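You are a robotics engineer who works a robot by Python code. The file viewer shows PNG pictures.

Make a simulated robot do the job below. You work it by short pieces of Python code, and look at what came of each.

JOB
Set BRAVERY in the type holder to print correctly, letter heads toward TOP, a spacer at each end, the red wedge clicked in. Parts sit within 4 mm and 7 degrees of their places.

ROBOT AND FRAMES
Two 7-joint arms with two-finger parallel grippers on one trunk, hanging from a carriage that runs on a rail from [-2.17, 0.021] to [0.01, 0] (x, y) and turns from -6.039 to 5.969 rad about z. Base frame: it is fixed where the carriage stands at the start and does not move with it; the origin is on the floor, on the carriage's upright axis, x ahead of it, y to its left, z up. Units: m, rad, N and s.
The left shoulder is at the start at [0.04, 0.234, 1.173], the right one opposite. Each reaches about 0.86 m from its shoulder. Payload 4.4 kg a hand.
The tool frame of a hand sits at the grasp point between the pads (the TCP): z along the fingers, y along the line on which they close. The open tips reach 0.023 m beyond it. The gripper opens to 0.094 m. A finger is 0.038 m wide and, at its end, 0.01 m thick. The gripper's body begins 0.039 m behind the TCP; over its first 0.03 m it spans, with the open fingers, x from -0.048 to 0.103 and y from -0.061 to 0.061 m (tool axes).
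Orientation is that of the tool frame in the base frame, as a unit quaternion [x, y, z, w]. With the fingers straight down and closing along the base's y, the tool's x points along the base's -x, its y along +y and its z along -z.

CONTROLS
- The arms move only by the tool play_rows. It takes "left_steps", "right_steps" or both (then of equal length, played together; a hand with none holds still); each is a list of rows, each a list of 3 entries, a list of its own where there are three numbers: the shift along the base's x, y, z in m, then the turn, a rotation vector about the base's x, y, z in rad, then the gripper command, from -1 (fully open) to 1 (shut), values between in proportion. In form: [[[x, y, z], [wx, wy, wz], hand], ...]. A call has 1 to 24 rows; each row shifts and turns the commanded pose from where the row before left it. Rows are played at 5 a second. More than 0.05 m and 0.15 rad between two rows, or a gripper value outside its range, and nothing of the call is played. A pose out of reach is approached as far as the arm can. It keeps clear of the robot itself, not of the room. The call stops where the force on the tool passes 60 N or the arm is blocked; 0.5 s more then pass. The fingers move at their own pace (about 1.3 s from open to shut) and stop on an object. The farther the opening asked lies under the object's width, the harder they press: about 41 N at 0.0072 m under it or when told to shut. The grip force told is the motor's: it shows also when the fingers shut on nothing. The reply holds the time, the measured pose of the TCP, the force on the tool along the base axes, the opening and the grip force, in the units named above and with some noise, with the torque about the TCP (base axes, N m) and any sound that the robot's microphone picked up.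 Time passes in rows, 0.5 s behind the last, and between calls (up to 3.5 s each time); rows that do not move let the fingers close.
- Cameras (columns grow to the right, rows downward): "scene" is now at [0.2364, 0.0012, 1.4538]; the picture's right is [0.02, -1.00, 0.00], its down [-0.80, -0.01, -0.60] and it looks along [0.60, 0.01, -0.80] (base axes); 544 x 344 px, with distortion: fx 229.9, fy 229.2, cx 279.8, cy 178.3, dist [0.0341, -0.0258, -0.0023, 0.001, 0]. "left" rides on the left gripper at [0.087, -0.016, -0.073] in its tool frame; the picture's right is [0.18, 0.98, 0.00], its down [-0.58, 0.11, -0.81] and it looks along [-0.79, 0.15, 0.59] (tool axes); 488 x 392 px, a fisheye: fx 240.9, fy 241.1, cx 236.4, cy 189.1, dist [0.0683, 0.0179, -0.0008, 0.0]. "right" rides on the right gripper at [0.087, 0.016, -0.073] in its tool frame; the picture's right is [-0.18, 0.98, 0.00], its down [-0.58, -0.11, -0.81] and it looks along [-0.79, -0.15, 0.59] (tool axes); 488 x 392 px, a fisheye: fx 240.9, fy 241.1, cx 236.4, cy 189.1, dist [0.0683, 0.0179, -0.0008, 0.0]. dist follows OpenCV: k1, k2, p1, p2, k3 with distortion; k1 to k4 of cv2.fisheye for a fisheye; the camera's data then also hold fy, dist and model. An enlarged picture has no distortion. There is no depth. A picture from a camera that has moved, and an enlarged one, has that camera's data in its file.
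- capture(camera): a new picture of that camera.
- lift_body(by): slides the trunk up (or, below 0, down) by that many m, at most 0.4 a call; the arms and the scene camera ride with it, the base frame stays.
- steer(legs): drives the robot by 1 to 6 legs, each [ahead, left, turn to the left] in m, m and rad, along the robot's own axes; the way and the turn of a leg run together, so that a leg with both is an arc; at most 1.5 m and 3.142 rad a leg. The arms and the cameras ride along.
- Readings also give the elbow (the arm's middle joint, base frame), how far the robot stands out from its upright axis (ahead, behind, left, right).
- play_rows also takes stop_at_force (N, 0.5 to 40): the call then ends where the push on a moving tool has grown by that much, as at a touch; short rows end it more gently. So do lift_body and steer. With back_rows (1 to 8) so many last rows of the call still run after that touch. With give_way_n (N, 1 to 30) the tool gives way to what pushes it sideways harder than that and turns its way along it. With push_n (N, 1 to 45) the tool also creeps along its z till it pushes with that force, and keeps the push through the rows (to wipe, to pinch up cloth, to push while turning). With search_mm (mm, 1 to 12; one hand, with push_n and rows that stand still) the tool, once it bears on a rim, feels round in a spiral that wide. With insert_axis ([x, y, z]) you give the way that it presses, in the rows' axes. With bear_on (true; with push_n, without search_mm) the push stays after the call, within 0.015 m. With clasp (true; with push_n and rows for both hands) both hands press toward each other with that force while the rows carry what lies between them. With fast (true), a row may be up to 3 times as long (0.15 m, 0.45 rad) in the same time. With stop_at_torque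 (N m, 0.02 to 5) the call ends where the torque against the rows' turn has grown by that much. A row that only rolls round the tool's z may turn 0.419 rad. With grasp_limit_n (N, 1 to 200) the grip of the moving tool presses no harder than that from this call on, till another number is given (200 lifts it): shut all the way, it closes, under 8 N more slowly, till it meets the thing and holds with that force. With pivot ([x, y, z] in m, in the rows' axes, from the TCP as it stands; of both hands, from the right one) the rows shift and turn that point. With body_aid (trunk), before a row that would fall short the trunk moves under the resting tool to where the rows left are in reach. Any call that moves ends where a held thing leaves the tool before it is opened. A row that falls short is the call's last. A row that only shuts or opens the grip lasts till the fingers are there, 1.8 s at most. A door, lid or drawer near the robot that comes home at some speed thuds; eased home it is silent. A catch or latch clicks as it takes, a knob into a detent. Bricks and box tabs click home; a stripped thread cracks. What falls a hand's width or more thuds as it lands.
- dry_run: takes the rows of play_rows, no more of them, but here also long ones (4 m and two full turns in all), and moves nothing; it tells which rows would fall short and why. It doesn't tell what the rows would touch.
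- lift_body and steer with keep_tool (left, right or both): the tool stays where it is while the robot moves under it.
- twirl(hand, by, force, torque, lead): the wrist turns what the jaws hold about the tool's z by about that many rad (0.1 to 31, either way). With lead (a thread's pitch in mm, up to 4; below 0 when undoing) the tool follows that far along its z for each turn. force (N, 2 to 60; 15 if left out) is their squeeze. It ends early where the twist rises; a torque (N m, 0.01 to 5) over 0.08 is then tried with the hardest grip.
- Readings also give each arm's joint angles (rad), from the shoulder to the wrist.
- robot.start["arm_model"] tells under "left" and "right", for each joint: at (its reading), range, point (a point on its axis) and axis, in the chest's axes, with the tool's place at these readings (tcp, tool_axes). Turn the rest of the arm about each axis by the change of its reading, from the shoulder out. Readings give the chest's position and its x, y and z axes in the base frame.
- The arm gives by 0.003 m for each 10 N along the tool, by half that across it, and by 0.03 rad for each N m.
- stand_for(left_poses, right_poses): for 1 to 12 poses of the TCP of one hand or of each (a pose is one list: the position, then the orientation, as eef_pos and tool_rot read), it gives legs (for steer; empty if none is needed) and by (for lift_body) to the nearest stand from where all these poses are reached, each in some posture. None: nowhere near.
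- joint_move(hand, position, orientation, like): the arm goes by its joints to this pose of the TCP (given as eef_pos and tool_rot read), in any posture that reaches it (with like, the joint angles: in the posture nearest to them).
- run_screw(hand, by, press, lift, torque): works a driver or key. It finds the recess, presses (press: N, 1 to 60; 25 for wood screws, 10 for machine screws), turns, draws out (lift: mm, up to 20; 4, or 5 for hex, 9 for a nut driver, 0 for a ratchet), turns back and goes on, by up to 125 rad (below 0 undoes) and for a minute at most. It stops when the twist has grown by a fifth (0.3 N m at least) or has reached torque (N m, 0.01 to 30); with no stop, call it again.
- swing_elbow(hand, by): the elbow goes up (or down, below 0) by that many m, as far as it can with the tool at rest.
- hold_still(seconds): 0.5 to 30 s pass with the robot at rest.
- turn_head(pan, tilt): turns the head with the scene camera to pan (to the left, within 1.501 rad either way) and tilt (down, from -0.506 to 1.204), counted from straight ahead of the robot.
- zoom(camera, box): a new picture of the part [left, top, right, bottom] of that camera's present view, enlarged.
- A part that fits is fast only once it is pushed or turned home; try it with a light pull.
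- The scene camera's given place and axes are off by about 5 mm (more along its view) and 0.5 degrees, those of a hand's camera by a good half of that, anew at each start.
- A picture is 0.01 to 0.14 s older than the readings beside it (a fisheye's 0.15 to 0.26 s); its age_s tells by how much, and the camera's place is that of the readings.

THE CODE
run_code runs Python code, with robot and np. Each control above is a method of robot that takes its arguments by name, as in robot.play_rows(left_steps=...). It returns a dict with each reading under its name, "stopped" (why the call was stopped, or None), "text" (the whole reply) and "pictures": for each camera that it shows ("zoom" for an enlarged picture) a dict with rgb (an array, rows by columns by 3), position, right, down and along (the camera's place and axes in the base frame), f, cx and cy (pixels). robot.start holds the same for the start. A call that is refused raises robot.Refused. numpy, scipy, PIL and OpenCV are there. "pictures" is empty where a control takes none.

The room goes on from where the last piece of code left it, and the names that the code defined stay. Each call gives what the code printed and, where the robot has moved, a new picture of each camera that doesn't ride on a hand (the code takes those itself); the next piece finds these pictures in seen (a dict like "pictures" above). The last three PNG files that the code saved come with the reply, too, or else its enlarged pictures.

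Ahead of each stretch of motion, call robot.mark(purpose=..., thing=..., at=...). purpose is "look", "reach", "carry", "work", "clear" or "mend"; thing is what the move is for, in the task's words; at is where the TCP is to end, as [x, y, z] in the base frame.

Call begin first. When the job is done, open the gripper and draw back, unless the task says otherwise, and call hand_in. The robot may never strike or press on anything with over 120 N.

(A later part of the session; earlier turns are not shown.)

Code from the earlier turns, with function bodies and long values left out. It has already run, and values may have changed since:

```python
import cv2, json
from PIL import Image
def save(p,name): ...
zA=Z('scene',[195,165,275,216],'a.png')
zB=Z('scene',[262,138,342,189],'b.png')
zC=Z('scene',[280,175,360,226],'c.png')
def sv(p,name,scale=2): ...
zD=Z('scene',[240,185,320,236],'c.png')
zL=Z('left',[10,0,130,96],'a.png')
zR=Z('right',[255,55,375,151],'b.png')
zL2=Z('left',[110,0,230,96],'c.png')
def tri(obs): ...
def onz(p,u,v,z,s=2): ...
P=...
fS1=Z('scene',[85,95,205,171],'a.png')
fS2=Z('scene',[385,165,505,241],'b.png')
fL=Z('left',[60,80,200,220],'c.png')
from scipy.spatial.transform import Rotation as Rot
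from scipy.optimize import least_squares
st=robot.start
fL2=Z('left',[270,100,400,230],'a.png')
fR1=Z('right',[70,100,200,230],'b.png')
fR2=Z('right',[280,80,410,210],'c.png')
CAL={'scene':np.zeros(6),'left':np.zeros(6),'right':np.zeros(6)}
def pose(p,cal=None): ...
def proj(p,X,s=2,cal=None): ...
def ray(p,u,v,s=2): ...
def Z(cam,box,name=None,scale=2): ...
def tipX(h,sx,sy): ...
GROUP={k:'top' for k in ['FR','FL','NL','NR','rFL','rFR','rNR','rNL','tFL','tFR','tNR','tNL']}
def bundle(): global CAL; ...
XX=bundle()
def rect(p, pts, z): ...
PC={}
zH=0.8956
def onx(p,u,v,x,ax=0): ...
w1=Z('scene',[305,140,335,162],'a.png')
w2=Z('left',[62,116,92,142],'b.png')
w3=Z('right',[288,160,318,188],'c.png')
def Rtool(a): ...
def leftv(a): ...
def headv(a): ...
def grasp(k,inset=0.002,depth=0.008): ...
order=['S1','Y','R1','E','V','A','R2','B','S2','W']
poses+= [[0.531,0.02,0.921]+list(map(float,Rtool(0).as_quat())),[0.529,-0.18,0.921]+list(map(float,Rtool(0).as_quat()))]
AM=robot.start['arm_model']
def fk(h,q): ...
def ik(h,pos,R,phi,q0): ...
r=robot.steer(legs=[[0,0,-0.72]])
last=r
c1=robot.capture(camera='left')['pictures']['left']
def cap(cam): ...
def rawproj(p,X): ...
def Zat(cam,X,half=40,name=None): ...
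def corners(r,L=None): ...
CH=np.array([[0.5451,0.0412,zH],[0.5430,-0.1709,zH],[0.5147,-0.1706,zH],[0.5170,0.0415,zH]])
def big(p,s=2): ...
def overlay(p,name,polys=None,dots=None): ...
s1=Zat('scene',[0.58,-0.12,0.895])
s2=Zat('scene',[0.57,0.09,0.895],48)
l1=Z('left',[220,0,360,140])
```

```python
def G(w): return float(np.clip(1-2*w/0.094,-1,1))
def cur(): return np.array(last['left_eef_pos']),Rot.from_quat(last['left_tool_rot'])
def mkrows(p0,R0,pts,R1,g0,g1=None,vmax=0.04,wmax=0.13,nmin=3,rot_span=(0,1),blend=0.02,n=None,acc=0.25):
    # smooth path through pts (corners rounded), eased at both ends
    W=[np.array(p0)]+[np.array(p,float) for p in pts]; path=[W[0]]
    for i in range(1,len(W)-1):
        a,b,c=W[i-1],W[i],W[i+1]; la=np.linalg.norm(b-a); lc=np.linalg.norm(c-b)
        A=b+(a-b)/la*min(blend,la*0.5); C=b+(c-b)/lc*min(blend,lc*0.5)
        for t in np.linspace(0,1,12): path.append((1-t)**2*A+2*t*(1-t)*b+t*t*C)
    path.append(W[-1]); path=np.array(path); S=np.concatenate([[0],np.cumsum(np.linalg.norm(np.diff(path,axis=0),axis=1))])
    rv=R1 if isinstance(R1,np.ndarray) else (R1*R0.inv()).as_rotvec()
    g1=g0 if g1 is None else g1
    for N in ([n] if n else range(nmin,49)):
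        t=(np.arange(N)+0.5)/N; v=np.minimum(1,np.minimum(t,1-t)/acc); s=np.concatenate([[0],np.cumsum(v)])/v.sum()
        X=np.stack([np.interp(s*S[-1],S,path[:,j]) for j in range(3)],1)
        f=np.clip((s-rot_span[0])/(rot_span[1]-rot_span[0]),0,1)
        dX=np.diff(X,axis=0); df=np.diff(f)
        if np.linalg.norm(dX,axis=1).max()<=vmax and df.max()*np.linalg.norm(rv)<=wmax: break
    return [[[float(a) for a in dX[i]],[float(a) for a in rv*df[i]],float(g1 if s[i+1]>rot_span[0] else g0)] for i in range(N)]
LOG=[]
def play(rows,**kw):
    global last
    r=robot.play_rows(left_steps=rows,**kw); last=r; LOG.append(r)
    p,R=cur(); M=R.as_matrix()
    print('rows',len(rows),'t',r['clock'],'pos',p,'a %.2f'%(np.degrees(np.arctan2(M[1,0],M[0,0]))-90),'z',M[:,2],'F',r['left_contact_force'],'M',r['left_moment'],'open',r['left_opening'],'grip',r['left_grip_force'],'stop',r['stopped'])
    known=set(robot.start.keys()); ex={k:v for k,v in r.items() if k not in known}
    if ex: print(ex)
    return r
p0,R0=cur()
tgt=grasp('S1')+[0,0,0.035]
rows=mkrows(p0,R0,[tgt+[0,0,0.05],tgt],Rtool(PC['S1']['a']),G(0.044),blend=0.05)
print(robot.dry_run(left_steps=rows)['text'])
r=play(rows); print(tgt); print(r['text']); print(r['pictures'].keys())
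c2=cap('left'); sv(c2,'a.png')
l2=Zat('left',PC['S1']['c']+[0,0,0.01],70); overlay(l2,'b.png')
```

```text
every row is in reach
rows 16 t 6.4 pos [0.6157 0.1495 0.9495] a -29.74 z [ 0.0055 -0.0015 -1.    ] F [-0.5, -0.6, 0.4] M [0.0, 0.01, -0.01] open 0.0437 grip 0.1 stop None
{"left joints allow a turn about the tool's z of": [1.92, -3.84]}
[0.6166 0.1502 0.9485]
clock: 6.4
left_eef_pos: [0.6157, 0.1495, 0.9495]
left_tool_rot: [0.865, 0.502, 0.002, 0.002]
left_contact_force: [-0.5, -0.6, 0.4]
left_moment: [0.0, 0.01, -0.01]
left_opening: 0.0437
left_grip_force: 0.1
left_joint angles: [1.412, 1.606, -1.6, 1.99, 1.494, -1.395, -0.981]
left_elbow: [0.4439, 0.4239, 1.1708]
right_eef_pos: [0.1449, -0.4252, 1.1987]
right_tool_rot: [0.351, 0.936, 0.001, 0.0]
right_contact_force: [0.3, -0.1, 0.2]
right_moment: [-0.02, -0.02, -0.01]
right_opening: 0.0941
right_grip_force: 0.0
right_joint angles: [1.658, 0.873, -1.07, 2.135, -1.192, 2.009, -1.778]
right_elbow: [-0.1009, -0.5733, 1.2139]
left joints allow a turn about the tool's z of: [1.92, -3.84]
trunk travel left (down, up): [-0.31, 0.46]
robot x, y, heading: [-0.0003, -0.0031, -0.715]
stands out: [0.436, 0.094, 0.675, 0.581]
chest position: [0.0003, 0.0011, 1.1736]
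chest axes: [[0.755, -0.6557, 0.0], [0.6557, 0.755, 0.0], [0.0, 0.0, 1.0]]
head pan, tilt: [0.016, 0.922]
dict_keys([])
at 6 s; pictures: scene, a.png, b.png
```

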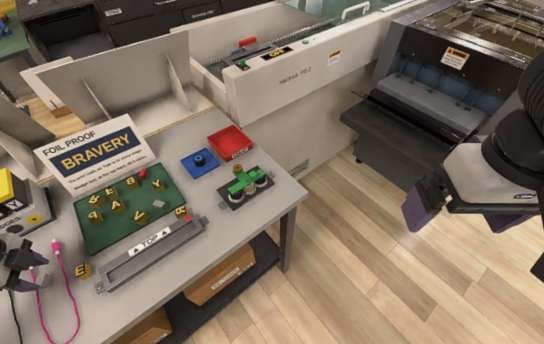

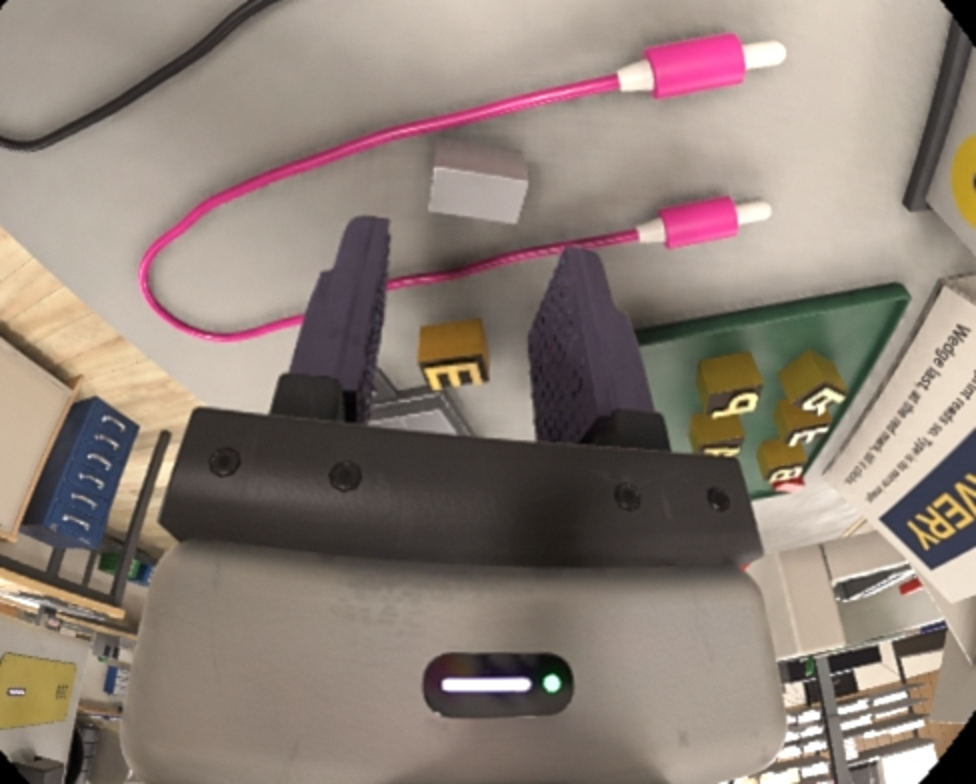

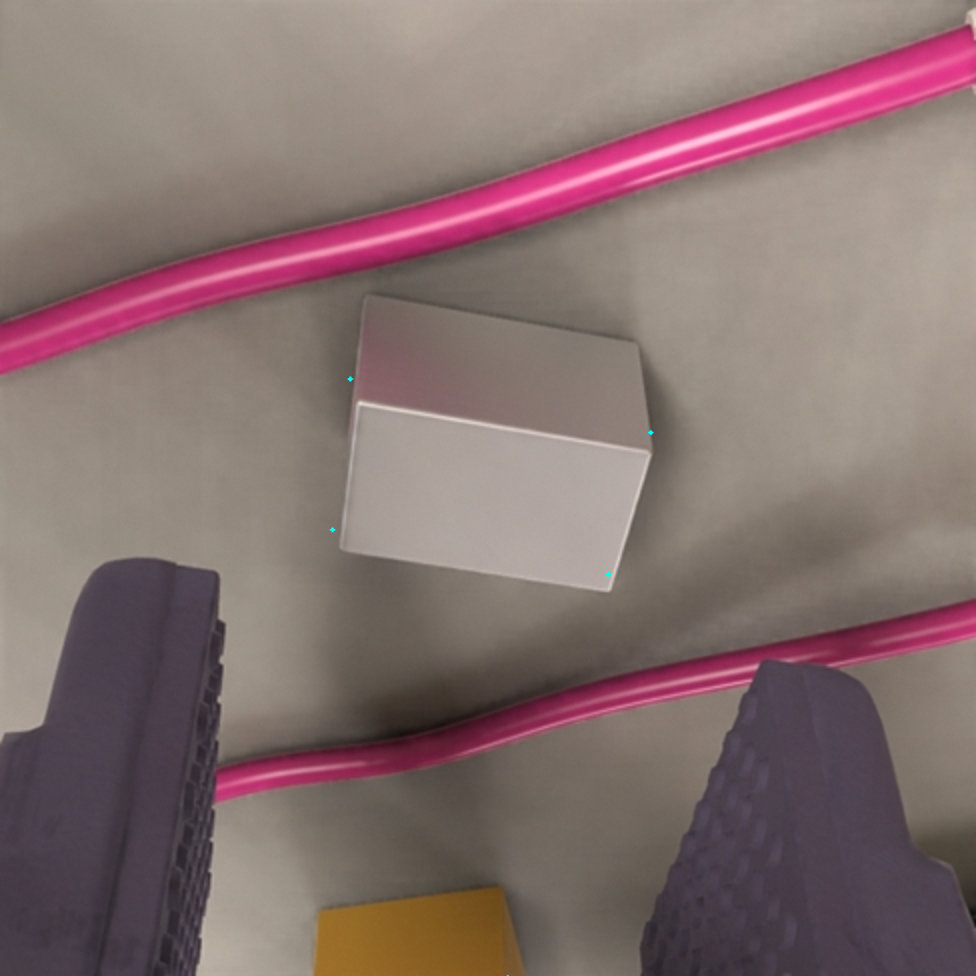

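```python
l3=Z('left',[170,135,260,225]); overlay(l3,'a.png')
l4=Z('left',[335,155,435,255]); overlay(l4,'b.png')
s3=Zat('scene',PC['S1']['c']+[0,0,0.015]); 
p,R=cur(); overlay(s3,'c.png',[],np.concatenate([corners(PC['S1']),[p+R.apply([sx*0.0187,sy*0.022,0.0228]) for sx in (1,-1) for sy in (1,-1)]]))
```

```text
at 6 s; pictures: a.png, b.png, c.png
```

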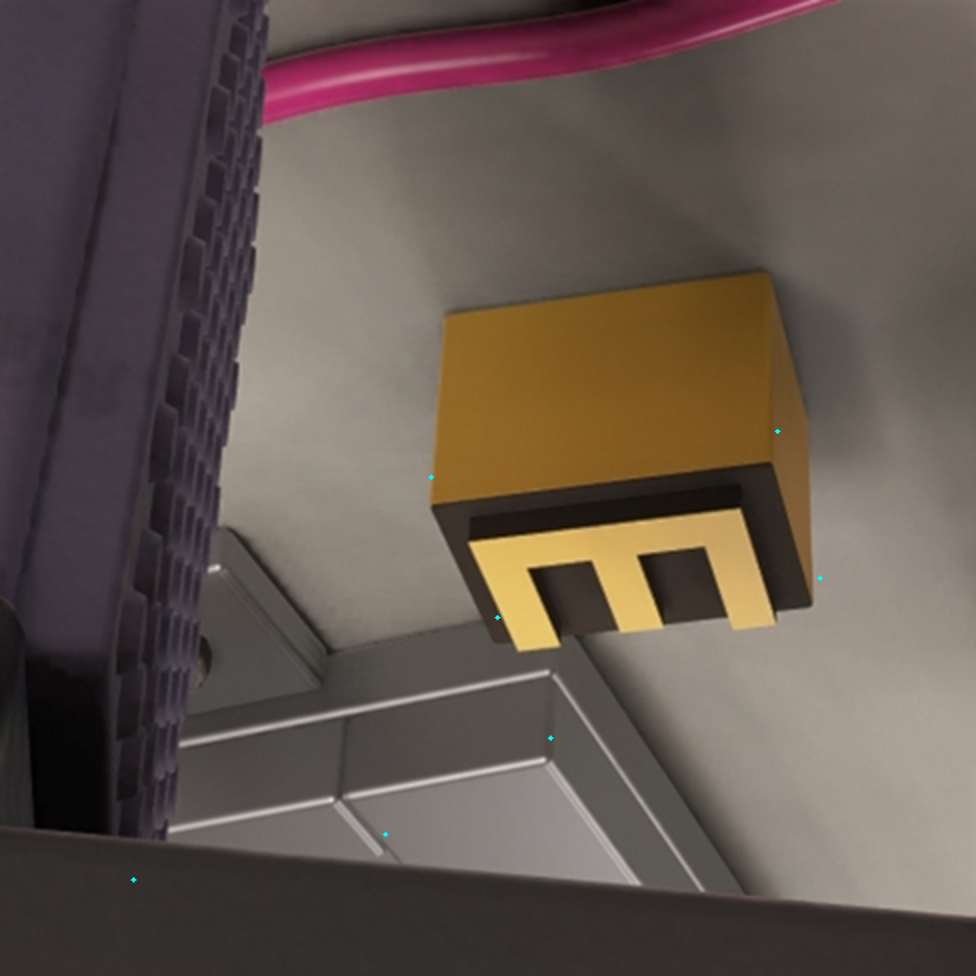

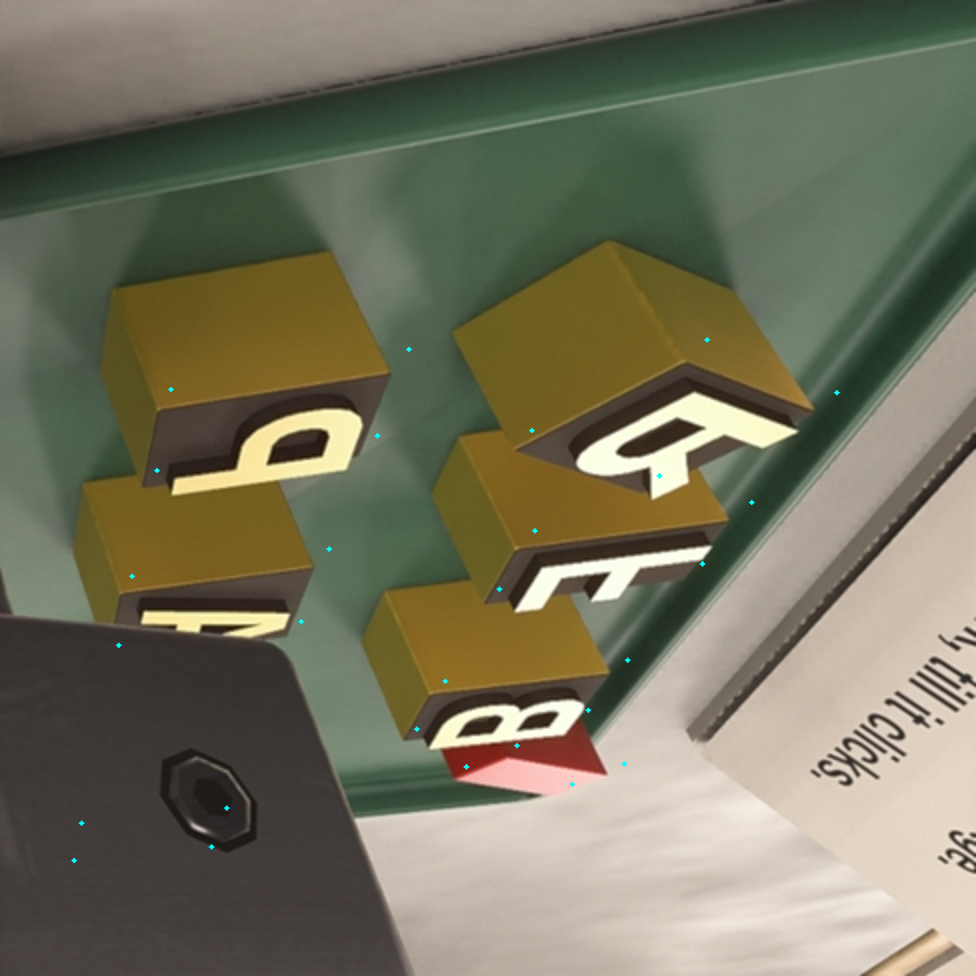

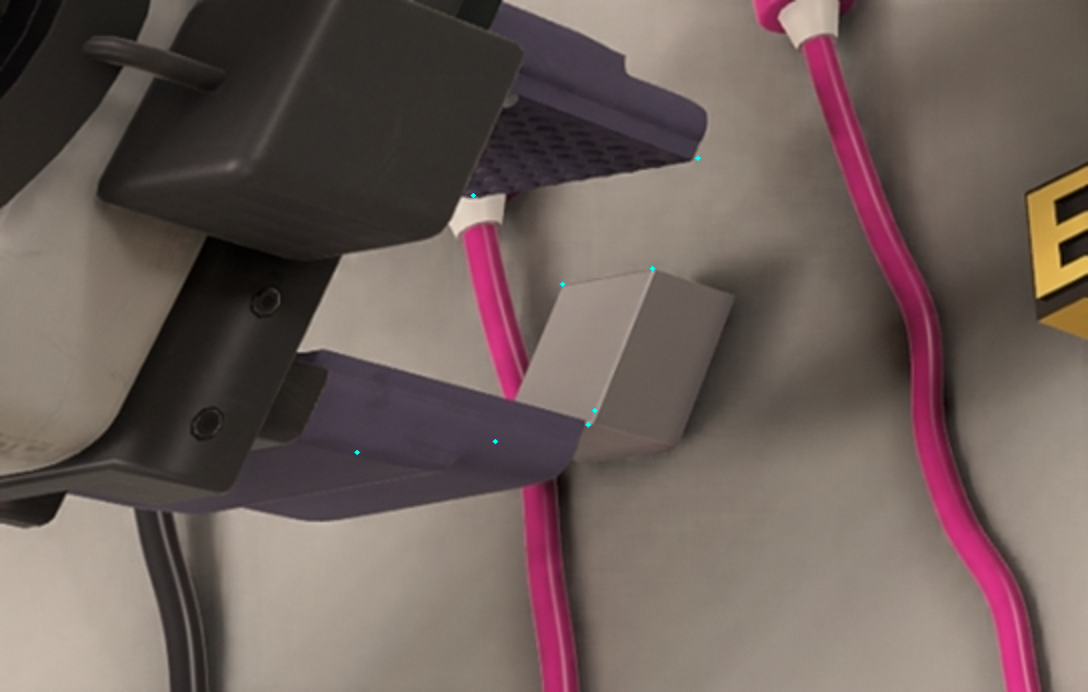

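```python
for p in (zA,zB,zC,zD,fS1,fS2,w1): p['st']='s0'
for p in (zL,zL2,fL,fL2,w2): p['st']='l0'
for p in (zR,fR1,fR2,w3): p['st']='r0'
for p in (s1,s2): p['st']='s1'
l1['st']='l1'
for p in (l2,l3,l4): p['st']='l2'
s3['st']='s2'
print([p['position'] for p in (l2,l3,l4,s1,s2,s3)])
# observations: (picture, piece, corner 0..3 top (HL,HR,FR,FL), 4..7 bottom, u, v)
O=[]
def add(p,k,d):
    for i,uv in (d.items() if isinstance(d,dict) else enumerate(d)): O.append((p,k,i,uv[0],uv[1]))
add(zB,'R1',[(219,251),(150,204),(231,146),(299,195),(219,309)])
add(zB,'F',[(430,235),(348,234),(354,150),(432,153),(426,294),(348,291)])
add(zB,'B',{0:(580,158),1:(667,160),2:(673,246),3:(579,243),6:(664,304),7:(572,301)})
add(zB,'P',{0:(103,315),1:(192,316),2:(188,407),3:(94,406),6:(188,465),7:(96,463)})
add(zB,'A',{0:(334,324),1:(442,326),2:(442,418),3:(329,415),6:(438,475),7:(328,472)})
add(zB,'Y',{0:(821,342),1:(924,344),2:(935,437),3:(827,434),6:(920,494),7:(816,490)})
add(zC,'V',[(322,61),(397,145),(293,199),(220,114)])
add(zC,'S2',[(495,84),(553,57),(629,146),(569,176)])
add(zB,'W',[(792,124),(830,143),(768,208),(728,187)])
add(zC,'R2',[(677,381),(695,294),(829,326),(812,416)])
add(zD,'E',[(152,251),(58,239),(90,129),(181,139),(162,303),(69,292)])
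add(zA,'S1',{0:(389,252),1:(445,281),2:(364,373),3:(306,342),6:(381,420),5:(459,330)})
add(zL2,'E',[(446,564),(533,591),(524,706),(443,680),(464,528),(549,556)])
add(zL2,'S1',{2:(808,781),3:(853,819),6:(810,747)})
add(fR2,'E',{0:(908,182),3:(852,268),4:(876,143),5:(944,139)})
add(zL,'S2',[(619,784),(592,798),(520,730),(548,714)]); add(zR,'S2',[(406,790),(359,816),(313,763),(362,735)])
add(zL,'Y',{0:(633,927),2:(545,861),3:(606,873),6:(570,838),7:(628,847)}); add(zR,'Y',{0:(311,964),2:(243,911),3:(318,904),6:(234,868),7:(309,861)})
add(fL,'B',{0:(305,419),2:(215,350)}); add(fL,'W',{0:(165,424),1:(131,407)})
add(s1,'V',[(160,210),(276,244),(187,368),(68,333)]); add(s1,'S2',[(406,62),(520,102),(472,166),(357,125)])
add(s1,'R2',[(670,289),(652,197),(794,149),(813,238)])
add(s2,'E',{0:(636,277),1:(531,329),2:(520,213),3:(624,161),4:(700,301),5:(597,352)})
add(s2,'S1',{0:(101,297),1:(185,281),2:(128,423),3:(42,439),5:(256,305)})
add(l1,'S2',[(531,587),(497,630),(431,586),(464,542)]); add(l1,'V',{1:(591,502),2:(661,408),3:(727,453),0:(656,542)})
add(l1,'R2',{0:(350,416),1:(357,497),2:(266,521),3:(255,443)})
add(l1,'A',{0:(854,651),1:(772,685),2:(762,613),3:(848,575)}); add(l1,'Y',{0:(514,793),1:(450,819),2:(427,761),3:(493,733)})
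add(l2,'S1',{0:(652,451),1:(611,592),2:(340,550),3:(358,402),4:(638,342),7:(365,293)})
add(l3,'E',{1:(432,505),2:(773,462),3:(813,605),0:(494,644),5:(446,314),6:(769,270)})
add(l4,'P',{0:(390,373),3:(158,409),2:(143,488),4:(330,251),7:(112,289)})
add(l4,'R1',{0:(516,451),1:(688,362),2:(814,412),4:(453,333),5:(610,239)})
add(l4,'F',{1:(518,549),2:(729,520)}); add(l4,'B',{0:(609,674),3:(431,695)}); add(l4,'A',{0:(313,566),3:(121,592)})
add(s3,'S1',{0:(563,284),1:(654,268),5:(734,295)})
HN={'FR':0,'FL':1,'NL':2,'NR':3,'rFL':4,'rFR':5,'rNR':6,'rNL':7,'tFL':8,'tFR':9,'tNR':10,'tNL':11}
for k,i in HN.items():
    for p,u,v in P[k]: O.append((p,'H',i,u,v))
add(s1,'H',{0:(887,226),3:(1036,446),4:(781,300),5:(838,264),6:(874,322),7:(819,358),9:(567,426),10:(604,490)})
add(s2,'H',{1:(770,224),2:(853,470)})
add(l1,'H',{0:(208,445),3:(103,216),4:(278,395),5:(241,417),6:(217,360),7:(254,336),9:(426,308),10:(406,240),8:(829,59)})
add(l3,'H',{1:(547,760)})
# finger tip corners: (picture, station of the hand, hand reading, sx, sy, opening, u, v)
rd={'l0':(np.array(st['left_eef_pos']),Rot.from_quat(st['left_tool_rot'])),'r0':(np.array(st['right_eef_pos']),Rot.from_quat(st['right_tool_rot'])),'l2':cur()}
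FT=[(fS1,'l0',1,1,.094,247,552),(fL2,'l0',1,1,.094,368,296),(fS1,'l0',-1,1,.094,344,395),(fL2,'l0',-1,1,.094,194,570),(fS1,'l0',1,-1,.094,834,560),(fL,'l0',1,-1,.094,643,262),(fL,'l0',-1,-1,.094,693,560),
(fS2,'r0',1,-1,.094,970,612),(fR1,'r0',1,-1,.094,556,268),(fR1,'r0',-1,-1,.094,749,560),(fR2,'r0',1,1,.094,289,235),(fR2,'r0',-1,1,.094,241,580),
(l2,'l2',1,-1,.0439,220,571),(l2,'l2',1,1,.0439,761,659),(s3,'l2',-1,1,.0439,693,158),(s3,'l2',-1,-1,.0439,586,422)]
def given(p):
    R=np.stack([p['right'],p['down'],p['along']],1); U,_,Vt=np.linalg.svd(R); return np.array(p['position']),U@Vt
for s_,p in (('l0',fL),('l2',l2),('r0',fR1)):
    t,R=given(p); print(s_,rd[s_][1].inv().apply(t-rd[s_][0]),(rd[s_][1].inv()*Rot.from_matrix(R)).as_rotvec())
```

```text
[array([0.644 , 0.2348, 1.0232]), array([0.644 , 0.2348, 1.0232]), array([0.644 , 0.2348, 1.0232]), array([ 0.1789, -0.1544,  1.4538]), array([ 0.1789, -0.1544,  1.4538]), array([ 0.1793, -0.154 ,  1.4545])]
l0 [ 0.0868 -0.0173 -0.0732] [-0.7785 -0.649   1.274 ]
l2 [ 0.0882 -0.0173 -0.0737] [-0.7763 -0.6465  1.2746]
r0 [ 0.0874  0.0167 -0.0721] [-0.6751 -0.815   1.6135]
at 6 s; pictures: none, as the robot has not moved
```

```python
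NOM={'left':(np.array([0.0873,-0.0165,-0.0732]),Rot.from_rotvec([-0.7774,-0.6478,1.2743])),'right':(np.array([0.0873,0.0165,-0.0728]),Rot.from_rotvec([-0.6751,-0.815,1.6135]))}
def toolpose(p):
    # tool pose that goes with a hand picture (with its fix)
    t,R=given(p); Nt,NR=NOM[p['cam']]; Rt=R@NR.as_matrix().T
    fx=p.get('fix',np.zeros(6)); Rt=Rot.from_rotvec(fx[3:]).as_matrix()@Rt
    return t+fx[:3]-Rt@Nt,Rt
def box8(c,a,W,L,H):
    h=headv(a)*L/2; l=leftv(a)*W/2; C=np.array([c+h+l,c+h-l,c-h-l,c-h+l]); return np.concatenate([C,C-[0,0,H]])
def holderpts(h):
    ox,oy,a,z,hl,xf,xn,rf,rn,rl,rr,tf,tn,tl,tr=h
    loc=[(xf,-hl,0),(xf,hl,0),(xn,hl,0),(xn,-hl,0),(rf,rl,1),(rf,rr,1),(rn,rr,1),(rn,rl,1),(tf,tl,1),(tf,tr,1),(tn,tr,1),(tn,tl,1)]
    return np.array([np.array([ox,oy,z+0.0002*e])+headv(a)*x+leftv(a)*y for x,y,e in loc])
HP=np.array([0.53,-0.0647,-0.0105,0.8956,0.117,0.036,-0.026,0.034,0.018,-0.094,-0.106,0.035,0.018,0.05,-0.05])
GL=np.array([0.028,0.020,0.878,0.8815])
FIX={}
STP={'l0':fL,'r0':fR1,'l2':l2}
ONT={'E','R2','S1'}
def solve(verbose=True):
    global CAL,HP,GL
    ks=list(PC); cams=list(CAL); pics={id(o[0]):o[0] for o in O}; pics.update({id(f[0]):f[0] for f in FT})
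    sts=sorted({p['st'] for p in pics.values()})
    x0=np.concatenate([CAL[c] for c in cams]+[FIX.get(s,np.zeros(6)) for s in sts]+[GL,HP]+[[PC[k]['c'][0],PC[k]['c'][1],PC[k]['a'],PC[k]['W']] for k in ks])
    byp={i:[o for o in O if id(o[0])==i] for i in pics}
    def unpack(x):
        cal={c:x[6*i:6*i+6] for i,c in enumerate(cams)}; n=18
        fx={s:x[n+6*i:n+6*i+6] for i,s in enumerate(sts)}; n+=6*len(sts)
        gl=x[n:n+4]; n+=4; hp=x[n:n+15]; n+=15; pc=x[n:].reshape(-1,4); return cal,fx,gl,hp,pc
    def f(x,rep=False):
        cal,fx,gl,hp,pc=unpack(x); r=[]
        for p in pics.values(): p['fix']=fx[p['st']]
        for c in cams:
            sp,sr=(0.008,0.009) if c=='scene' else (0.003,0.005)
            r+=[cal[c][:3]/sp,cal[c][3:]/sr]
        for s in sts:
            sp,sr=(0.0005,0.001) if s[0]=='s' else (0.001,0.003)
            r+=[fx[s][:3]/sp,fx[s][3:]/sr]
        M={k:box8(np.array([q[0],q[1],(gl[2] if k in ONT else gl[3])+gl[1]]),q[2],q[3],gl[0],gl[1]) for k,q in zip(ks,pc)}; M['H']=holderpts(hp)
        r.append([(hp[6]+0.026)/0.0001])
        for i,os_ in byp.items():
            if not os_: continue
            p=pics[i]; e=proj(p,np.array([M[o[1]][o[2]] for o in os_]),cal=cal)-np.array([o[3:] for o in os_]); r.append(e.ravel()/1.5)
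            if rep: print(p['st'],len(os_),'rms %.1f'%np.sqrt((e**2).mean()),[(o[1],o[2],ee.round(0)) for o,ee in zip(os_,e) if abs(ee).max()>3.5])
        for p,s,sx,sy,w,u,v in FT:
            t,R=toolpose(STP[s]); e=proj(p,t+R@[sx*0.0187,sy*(w/2+0.0002),0.0228],cal=cal)-[u,v]; r.append(e/4)
            if rep: print('tip',p['st'],s,e.round(0),end='; ')
        return np.concatenate(r)
    s=least_squares(f,x0,x_scale=0.001,loss='soft_l1',max_nfev=40)
    f(s.x,verbose); cal,fx,gl,hp,pc=unpack(s.x); CAL=cal; FIX.update(fx); GL=gl; HP=hp
    sd=unpack(np.sqrt(np.diag(np.linalg.inv(s.jac.T@s.jac))))
    print()
    for c in cams: print(c,CAL[c],sd[0][c])
    for k in sts: print(k,fx[k])
    print('L,H,table,mat',gl,sd[2]); print('holder',hp)
    for k,q in zip(ks,pc):
        PC[k].update(c=np.array([q[0],q[1],(gl[2] if k in ONT else gl[3])+gl[1]]),a=q[2],W=q[3]); print(k,PC[k]['c'],'a %.1f W %.2f'%(np.degrees(q[2]),q[3]*1e3))
solve()
t,R=toolpose(l2); print(t,R[:,2],cur()[0])
print('S1 top centre in tool frame',R.T@(PC['S1']['c']-t))
```

```text
s0 39 rms 1.1 []
s0 21 rms 0.8 []
s0 8 rms 1.0 []
s0 6 rms 1.7 [('S1', 6, array([1., 4.]))]
l0 11 rms 1.2 []
r0 5 rms 1.5 []
l0 19 rms 0.9 []
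r0 19 rms 0.9 []
l0 4 rms 0.8 []
s1 20 rms 32.3 [('S2', 0, array([-50.,  62.])), ('S2', 1, array([-115.,  -38.])), ('S2', 2, array([ 47., -62.])), ('S2', 3, array([114.,  40.]))]
s1 13 rms 1.4 []
l1 29 rms 0.7 []
l2 6 rms 0.7 []
l2 7 rms 0.9 []
l2 16 rms 0.5 []
s2 3 rms 1.1 []
tip s0 l0 [1. 0.]; tip l0 l0 [-0. -1.]; tip s0 l0 [ 1. -3.]; tip l0 l0 [-5.  6.]; tip s0 l0 [-5.  1.]; tip l0 l0 [ 2. -2.]; tip l0 l0 [0. 8.]; tip s0 r0 [-1.  1.]; tip r0 r0 [ 0. -1.]; tip r0 r0 [4. 2.]; tip r0 r0 [-2. -2.]; tip r0 r0 [-1.  5.]; tip l2 l2 [ 2. -0.]; tip l2 l2 [-1. -2.]; tip s2 l2 [-4.  6.]; tip s2 l2 [-0. -3.]; 
scene [ 0.0061 -0.0027  0.0101 -0.0015  0.0082 -0.0003] [0.001  0.0011 0.001  0.0018 0.0017 0.0016]
left [ 0.0017  0.0008 -0.0026  0.0008  0.0024  0.001 ] [0.0004 0.0003 0.0004 0.0022 0.0025 0.0021]
right [0.0021 0.0027 0.0023 0.0012 0.0006 0.0021] [0.0005 0.0005 0.0004 0.0032 0.0031 0.0026]
l0 [-0.     -0.0002  0.0001 -0.0019 -0.0009 -0.0037]
l1 [ 0.0002  0.0007 -0.0003  0.0035 -0.0001  0.0045]
l2 [-0.0003 -0.0003 -0.0001  0.0008 -0.001   0.0018]
r0 [-0.0003 -0.0001  0.0004  0.0002  0.0014 -0.001 ]
s0 [ 0.0001 -0.0001  0.0003 -0.0003 -0.0002 -0.0011]
s1 [ 0.0001  0.0001 -0.0003  0.0004 -0.0003  0.0007]
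s2 [-0.0001  0.     -0.     -0.0001  0.0002  0.0001]
L,H,table,mat [0.0276 0.0202 0.8798 0.8834] [0.0001 0.0001 0.0009 0.0009]
holder [ 0.5287 -0.0652 -0.013   0.8971  0.1168  0.0357 -0.026   0.0334  0.0173 -0.0935 -0.1054  0.0343  0.0175  0.0501 -0.0501]
R1 [0.7613 0.0011 0.9036] a 136.2 W 22.70
F [ 0.7639 -0.0388  0.9036] a 177.8 W 19.01
B [ 0.762  -0.0947  0.9036] a -2.0 W 21.85
P [0.7097 0.0189 0.9036] a -1.5 W 20.91
A [ 0.708  -0.0368  0.9036] a -1.5 W 25.29
Y [ 0.7043 -0.1487  0.9036] a -2.0 W 23.76
V [ 0.6349 -0.0704  0.9036] a -56.6 W 26.50
S2 [ 0.6397 -0.1253  0.9036] a 29.8 W 15.22
W [ 0.7746 -0.1331  0.9036] a -38.6 W 11.08
R2 [ 0.5821 -0.1599  0.9   ] a 73.6 W 22.22
E [0.5857 0.0818 0.9   ] a 171.9 W 19.57
S1 [0.6224 0.1603 0.9   ] a -29.1 W 15.37
[0.6154 0.1505 0.9496] [ 0.0072  0.0007 -1.    ] [0.6157 0.1495 0.9495]
S1 top centre in tool frame [0.0118 0.001  0.0497]
at 6 s; pictures: none, as the robot has not moved
```

```python
O[:]=[o for o in O if not (o[0] is s1 and o[1]=='S2')]
add(s1,'S2',[(357,125),(406,62),(520,102),(472,166)])
solve(False)
t,R=toolpose(l2); R=Rot.from_matrix(R)
tgt=grasp('S1',0.002,0.008); print('delta',tgt-t,(Rtool(PC['S1']['a'])*R.inv()).as_rotvec())
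rows=mkrows(t,R,[tgt],Rtool(PC['S1']['a']),G(0.044),vmax=0.012)
r=play(rows); print(tgt)
l5=Z('left',[160,60,310,210]); overlay(l5,'a.png'); print(toolpose(l5)[0])
```

```text
scene [ 0.0059 -0.0029  0.0102 -0.0018  0.0084 -0.0003] [0.001  0.0011 0.001  0.0017 0.0017 0.0017]
left [ 0.0017  0.0008 -0.0026  0.001   0.0022  0.0009] [0.0004 0.0003 0.0004 0.0022 0.0025 0.0021]
right [0.0021 0.0028 0.0023 0.0014 0.0004 0.0021] [0.0005 0.0005 0.0004 0.0032 0.003  0.0026]
l0 [ 0.     -0.0002  0.     -0.0017 -0.0008 -0.0038]
l1 [ 0.0002  0.0007 -0.0003  0.0035 -0.0001  0.0043]
l2 [-0.0003 -0.0003 -0.0001  0.0009 -0.0009  0.0019]
r0 [-0.0003 -0.0001  0.0004  0.0003  0.0015 -0.0011]
s0 [ 0.0001 -0.0001  0.0003 -0.0003 -0.0002 -0.0012]
s1 [ 0.0001  0.0001 -0.0003  0.0004 -0.0002  0.0007]
s2 [-0.0001  0.     -0.     -0.0001  0.0002  0.0001]
L,H,table,mat [0.0276 0.0202 0.8797 0.8832] [0.0001 0.0001 0.0009 0.0009]
holder [ 0.5287 -0.0652 -0.0131  0.8971  0.1168  0.0357 -0.026   0.0334  0.0173 -0.0935 -0.1054  0.0343  0.0175  0.05   -0.0501]
R1 [0.7613 0.001  0.9035] a 136.2 W 22.70
F [ 0.7639 -0.0389  0.9035] a 177.8 W 19.01
B [ 0.762  -0.0947  0.9035] a -2.0 W 21.86
P [0.7097 0.0189 0.9035] a -1.5 W 20.89
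A [ 0.7079 -0.0368  0.9035] a -1.5 W 25.29
Y [ 0.7042 -0.1488  0.9035] a -2.0 W 23.76
V [ 0.6349 -0.0704  0.9035] a -56.6 W 26.50
S2 [ 0.6396 -0.1254  0.9035] a 30.2 W 15.60
W [ 0.7746 -0.1331  0.9035] a -38.7 W 11.08
R2 [ 0.582  -0.1599  0.9   ] a 73.6 W 22.21
E [0.5857 0.0818 0.9   ] a 171.9 W 19.57
S1 [0.6224 0.1603 0.9   ] a -29.1 W 15.37
delta [ 0.0005 -0.0019 -0.0346] [-0.0008  0.0071  0.0089]
rows 4 t 7.6 pos [0.6174 0.1481 0.9144] a -29.07 z [-0.0079 -0.0023 -1.    ] F [0.7, 0.1, 0.2] M [0.01, 0.02, 0.04] open 0.0437 grip 0.0 stop None
{"left joints allow a turn about the tool's z of": [1.92, -3.84]}
[0.6159 0.1487 0.915 ]
[0.6176 0.1472 0.9134]
at 8 s; pictures: scene, a.png
```

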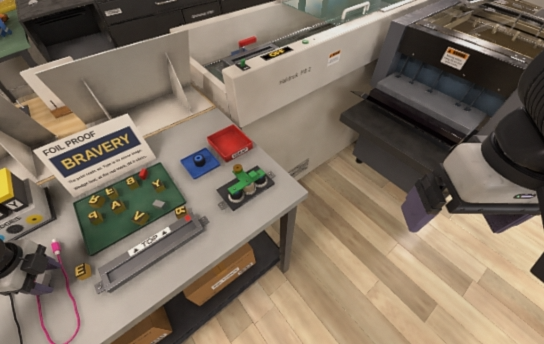

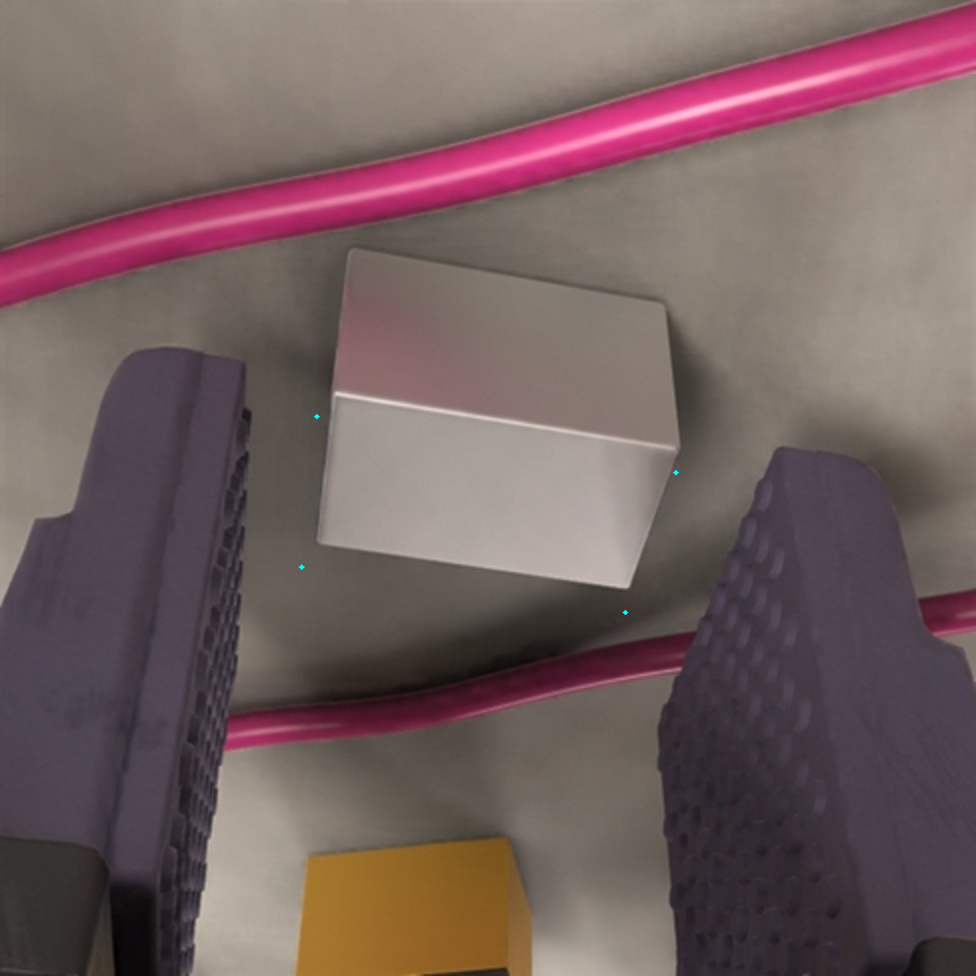

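```python
def model(k): 
    if k=='H': return holderpts(HP)
    r=PC[k]; return box8(r['c'],r['a'],r['W'],GL[0],GL[1])
def locate(p,obs,extra=[],sp=0.0015,sr=0.004):
    X=[];U=[]
    for k,d in obs.items():
        M=model(k)
        for i,uv in d.items(): X.append(M[i]);U.append(uv)
    for x,uv in extra: X.append(x);U.append(uv)
    X=np.array(X);U=np.array(U)
    def f(x):
        p['fix']=x; return np.concatenate([(proj(p,X)-U).ravel()/1.2,x[:3]/sp,x[3:]/sr])
    s=least_squares(f,np.zeros(6),x_scale=0.001,loss='soft_l1'); f(s.x)
    t,R=toolpose(p)
    print('fix',s.x,'res',np.abs(proj(p,X)-U).max().round(1),'TCP',t,'a %.2f'%(np.degrees(np.arctan2(R[1,0],R[0,0]))-90),'z',R[:,2])
    return t,Rot.from_matrix(R)
t,R=locate(l5,{'S1':{0:(680,447),1:(629,589),2:(317,543),3:(335,393),4:(666,302),7:(350,248)},'E':{5:(309,857),6:(507,838)}})
print('S1 in tool',R.inv().apply(PC['S1']['c']-t))
l6=Z('left',[160,60,310,210]); overlay(l6,'a.png'); print(toolpose(l6)[0],toolpose(l6)[1][:,2],l6['age_s'])
r=robot.capture(camera='left'); print(r['text']); print(r.keys())
```

```text
fix [-0.0008  0.0003  0.0035  0.0034 -0.      0.0009] res 2.6 TCP [0.617  0.1477 0.9167] a -29.11 z [-0.0033  0.0016 -1.    ]
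S1 in tool [ 0.0136 -0.0013  0.0167]
[0.6176 0.1472 0.9134] [-0.0033 -0.0018 -1.    ] 0.192
taken
dict_keys(['stopped', 'text', 'taken', 'pictures'])
at 8 s; pictures: a.png
```

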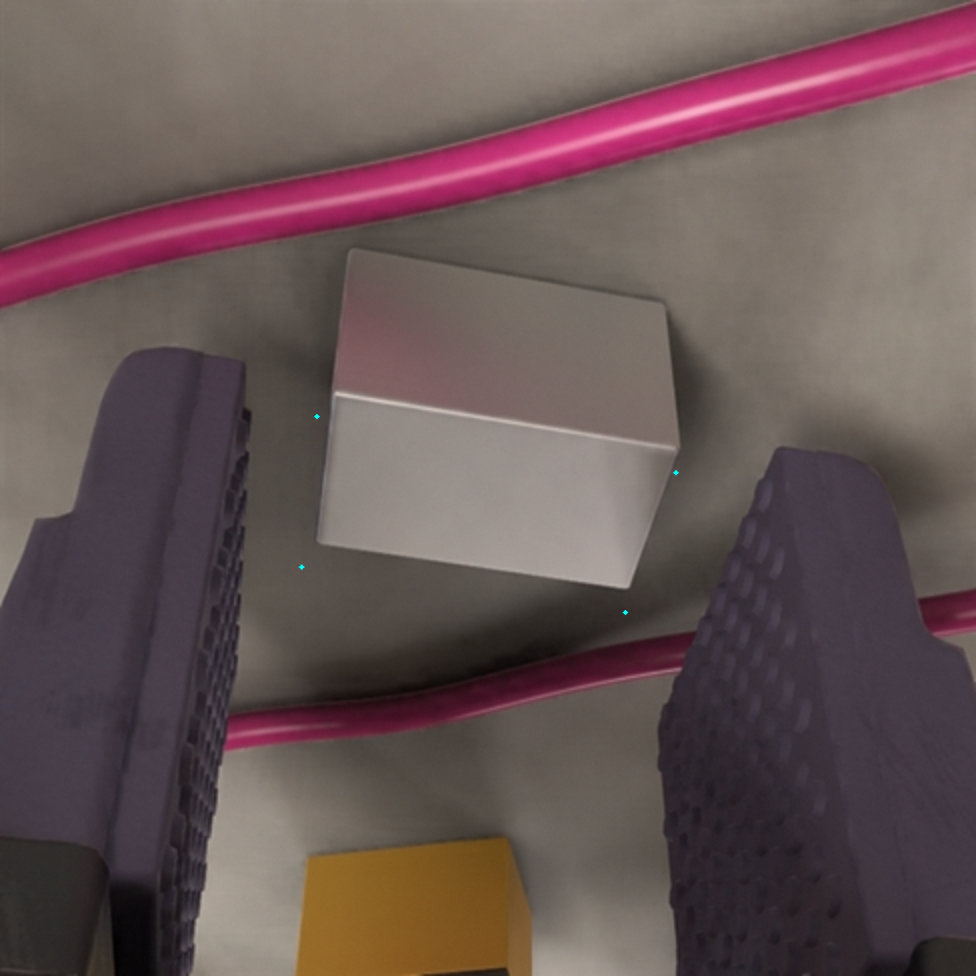

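```python
last=robot.hold_still(seconds=0.5); print(last['left_eef_pos'],cur()[1].as_matrix()[:,2],last['clock'])
l6=Z('left',[160,60,310,210]); overlay(l6,'a.png'); print(toolpose(l6)[0],toolpose(l6)[1][:,2],l6['age_s'])
l7=Z('left',[335,195,435,295]); overlay(l7,'b.png')
```

```text
[0.6176, 0.148, 0.9147] [-0.0062 -0.0013 -1.    ] 8.1
[0.6178 0.147  0.9138] [-0.0028 -0.0017 -1.    ] 0.201
at 8 s; pictures: scene, a.png, b.png
```

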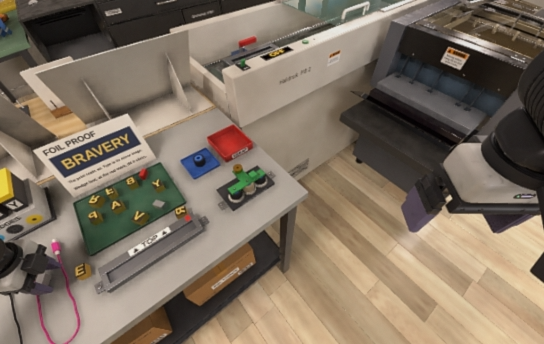

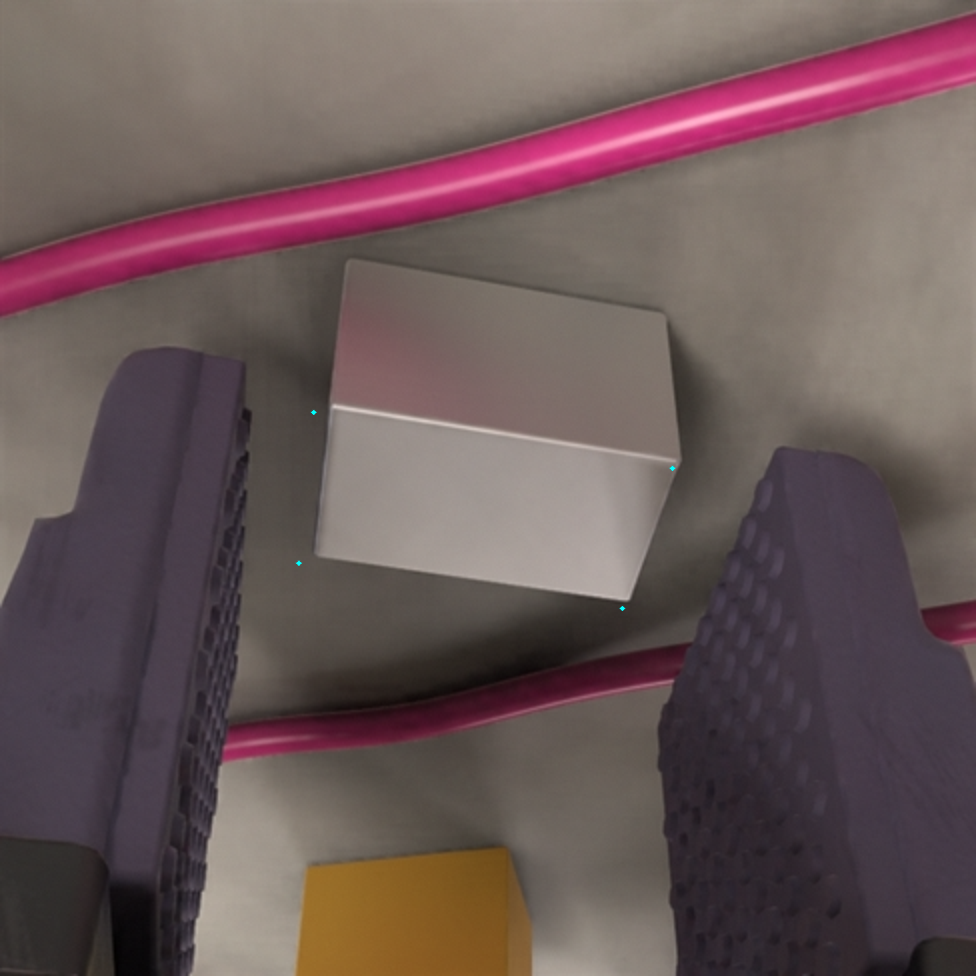

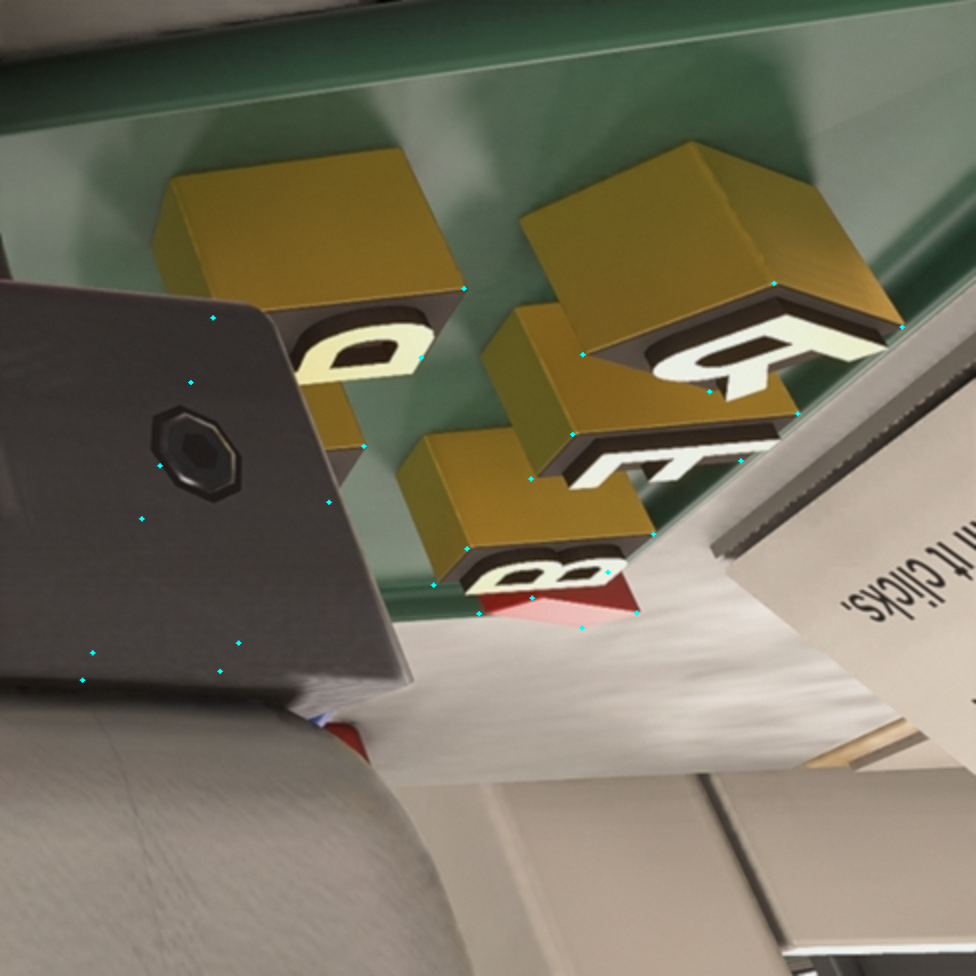

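```python
l6['st']=l7['st']='l3'
add(l6,'S1',{0:(681,460),1:(630,601),2:(315,556),3:(332,405),4:(666,313),7:(348,258)})
add(l6,'E',{5:(307,867),6:(507,848)})
add(l7,'P',{0:(467,288),4:(400,146),7:(171,178)})
add(l7,'R1',{0:(587,355),1:(775,283),2:(906,326),4:(520,218),5:(695,141)})
add(l7,'F',{1:(576,434),2:(801,412)}); add(l7,'B',{0:(657,534),3:(470,549)}); add(l7,'A',{0:(365,446)})
solve()
t,R=toolpose(l6); print(t,R[:,2],'S1 in tool',R.T@(PC['S1']['c']-t))
```

```text
s0 39 rms 1.1 []
s0 21 rms 0.7 []
s0 8 rms 1.0 []
s0 6 rms 1.6 [('S1', 6, array([1., 4.]))]
l0 11 rms 1.2 []
r0 5 rms 1.5 []
l0 19 rms 0.9 []
r0 19 rms 0.8 []
l0 4 rms 0.8 []
s1 20 rms 0.6 []
s1 13 rms 1.4 []
l1 29 rms 0.6 []
l2 6 rms 0.6 []
l2 7 rms 1.1 []
l2 16 rms 0.6 []
s2 3 rms 1.0 []
l3 8 rms 0.9 []
l3 13 rms 1.3 [('R1', 1, array([ 4., -0.]))]
tip s0 l0 [1. 0.]; tip l0 l0 [-1. -1.]; tip s0 l0 [ 1. -3.]; tip l0 l0 [-5.  6.]; tip s0 l0 [-5.  1.]; tip l0 l0 [ 3. -2.]; tip l0 l0 [1. 8.]; tip s0 r0 [-1.  1.]; tip r0 r0 [ 0. -1.]; tip r0 r0 [4. 2.]; tip r0 r0 [-2. -2.]; tip r0 r0 [-1.  5.]; tip l2 l2 [ 2. -0.]; tip l2 l2 [-1. -2.]; tip s2 l2 [-5.  6.]; tip s2 l2 [-1. -3.]; 
scene [ 0.0061 -0.0027  0.0102 -0.0016  0.0086  0.    ] [0.001  0.001  0.001  0.0017 0.0017 0.0016]
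left [ 0.0018  0.0009 -0.0027  0.0013  0.0016  0.0004] [0.0003 0.0003 0.0004 0.002  0.0022 0.0019]
right [0.0022 0.0027 0.0023 0.0012 0.0002 0.0021] [0.0005 0.0005 0.0004 0.0032 0.0031 0.0026]
l0 [ 0.0002 -0.0003 -0.0001 -0.0009 -0.0011 -0.0039]
l1 [ 0.0003  0.0007 -0.0003  0.0034 -0.0004  0.004 ]
l2 [-0.     -0.0003 -0.0004  0.0003 -0.0015  0.0012]
l3 [-0.0005  0.0002  0.0007  0.0019  0.0016  0.0004]
r0 [-0.0004 -0.0002  0.0004  0.0001  0.0015 -0.0013]
s0 [ 0.0001 -0.0001  0.0003 -0.0003 -0.0002 -0.0011]
s1 [ 0.0001  0.0001 -0.0003  0.0004 -0.0002  0.0007]
s2 [-0.0001  0.     -0.     -0.0001  0.0002  0.0001]
L,H,table,mat [0.0276 0.0202 0.8794 0.883 ] [0.0001 0.0001 0.0008 0.0008]
holder [ 0.5288 -0.0654 -0.0135  0.8968  0.1169  0.0357 -0.026   0.0335  0.0173 -0.0935 -0.1054  0.0343  0.0175  0.0501 -0.0501]
R1 [0.7616 0.0008 0.9032] a 136.2 W 22.71
F [ 0.7641 -0.0391  0.9032] a 178.1 W 19.06
B [ 0.7622 -0.095   0.9032] a -1.7 W 21.89
P [0.71   0.0186 0.9032] a -1.5 W 20.91
A [ 0.7081 -0.0371  0.9032] a -1.6 W 25.28
Y [ 0.7044 -0.1491  0.9032] a -2.1 W 23.77
V [ 0.6351 -0.0707  0.9032] a -56.6 W 26.51
S2 [ 0.6398 -0.1257  0.9032] a 30.2 W 15.61
W [ 0.7748 -0.1334  0.9032] a -38.7 W 11.09
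R2 [ 0.5822 -0.1601  0.8996] a 73.6 W 22.23
E [0.5859 0.0817 0.8996] a 171.9 W 19.59
S1 [0.6227 0.1602 0.8996] a -29.1 W 15.37
[0.6173 0.1474 0.9144] [-0.0043  0.0002 -1.    ] S1 in tool [ 0.0139 -0.0014  0.0147]
at 8 s; pictures: none, as the robot has not moved
```

```python
Z3=[0.,0.,0.]
def still(g,n=1): return [[Z3,Z3,float(g)] for _ in range(n)]
def Hp(x,y,z=0): return np.array([HP[0],HP[1],HP[3]+z])+headv(HP[2])*x+leftv(HP[2])*y
def toH(X): 
    d=np.asarray(X)-Hp(0,0); return np.stack([d@headv(HP[2]),d@leftv(HP[2]),d[...,2]],-1)
r=play([[[-0.0008,0.0009,0.],Z3,G(0.044)]]+still(1,1),grasp_limit_n=20)
est=t+[-0.0008,0.0009,0]
l8=Z('left',[160,60,310,210]); overlay(l8,'a.png')
```

```text
rows 2 t 9.8 pos [0.6174 0.1491 0.915 ] a -29.07 z [-0.0079 -0.0023 -1.    ] F [-0.9, 0.7, -0.3] M [0.02, -0.01, -0.01] open 0.0268 grip 20.2 stop None
{"left joints allow a turn about the tool's z of": [1.92, -3.84]}
at 10 s; pictures: scene, a.png
```

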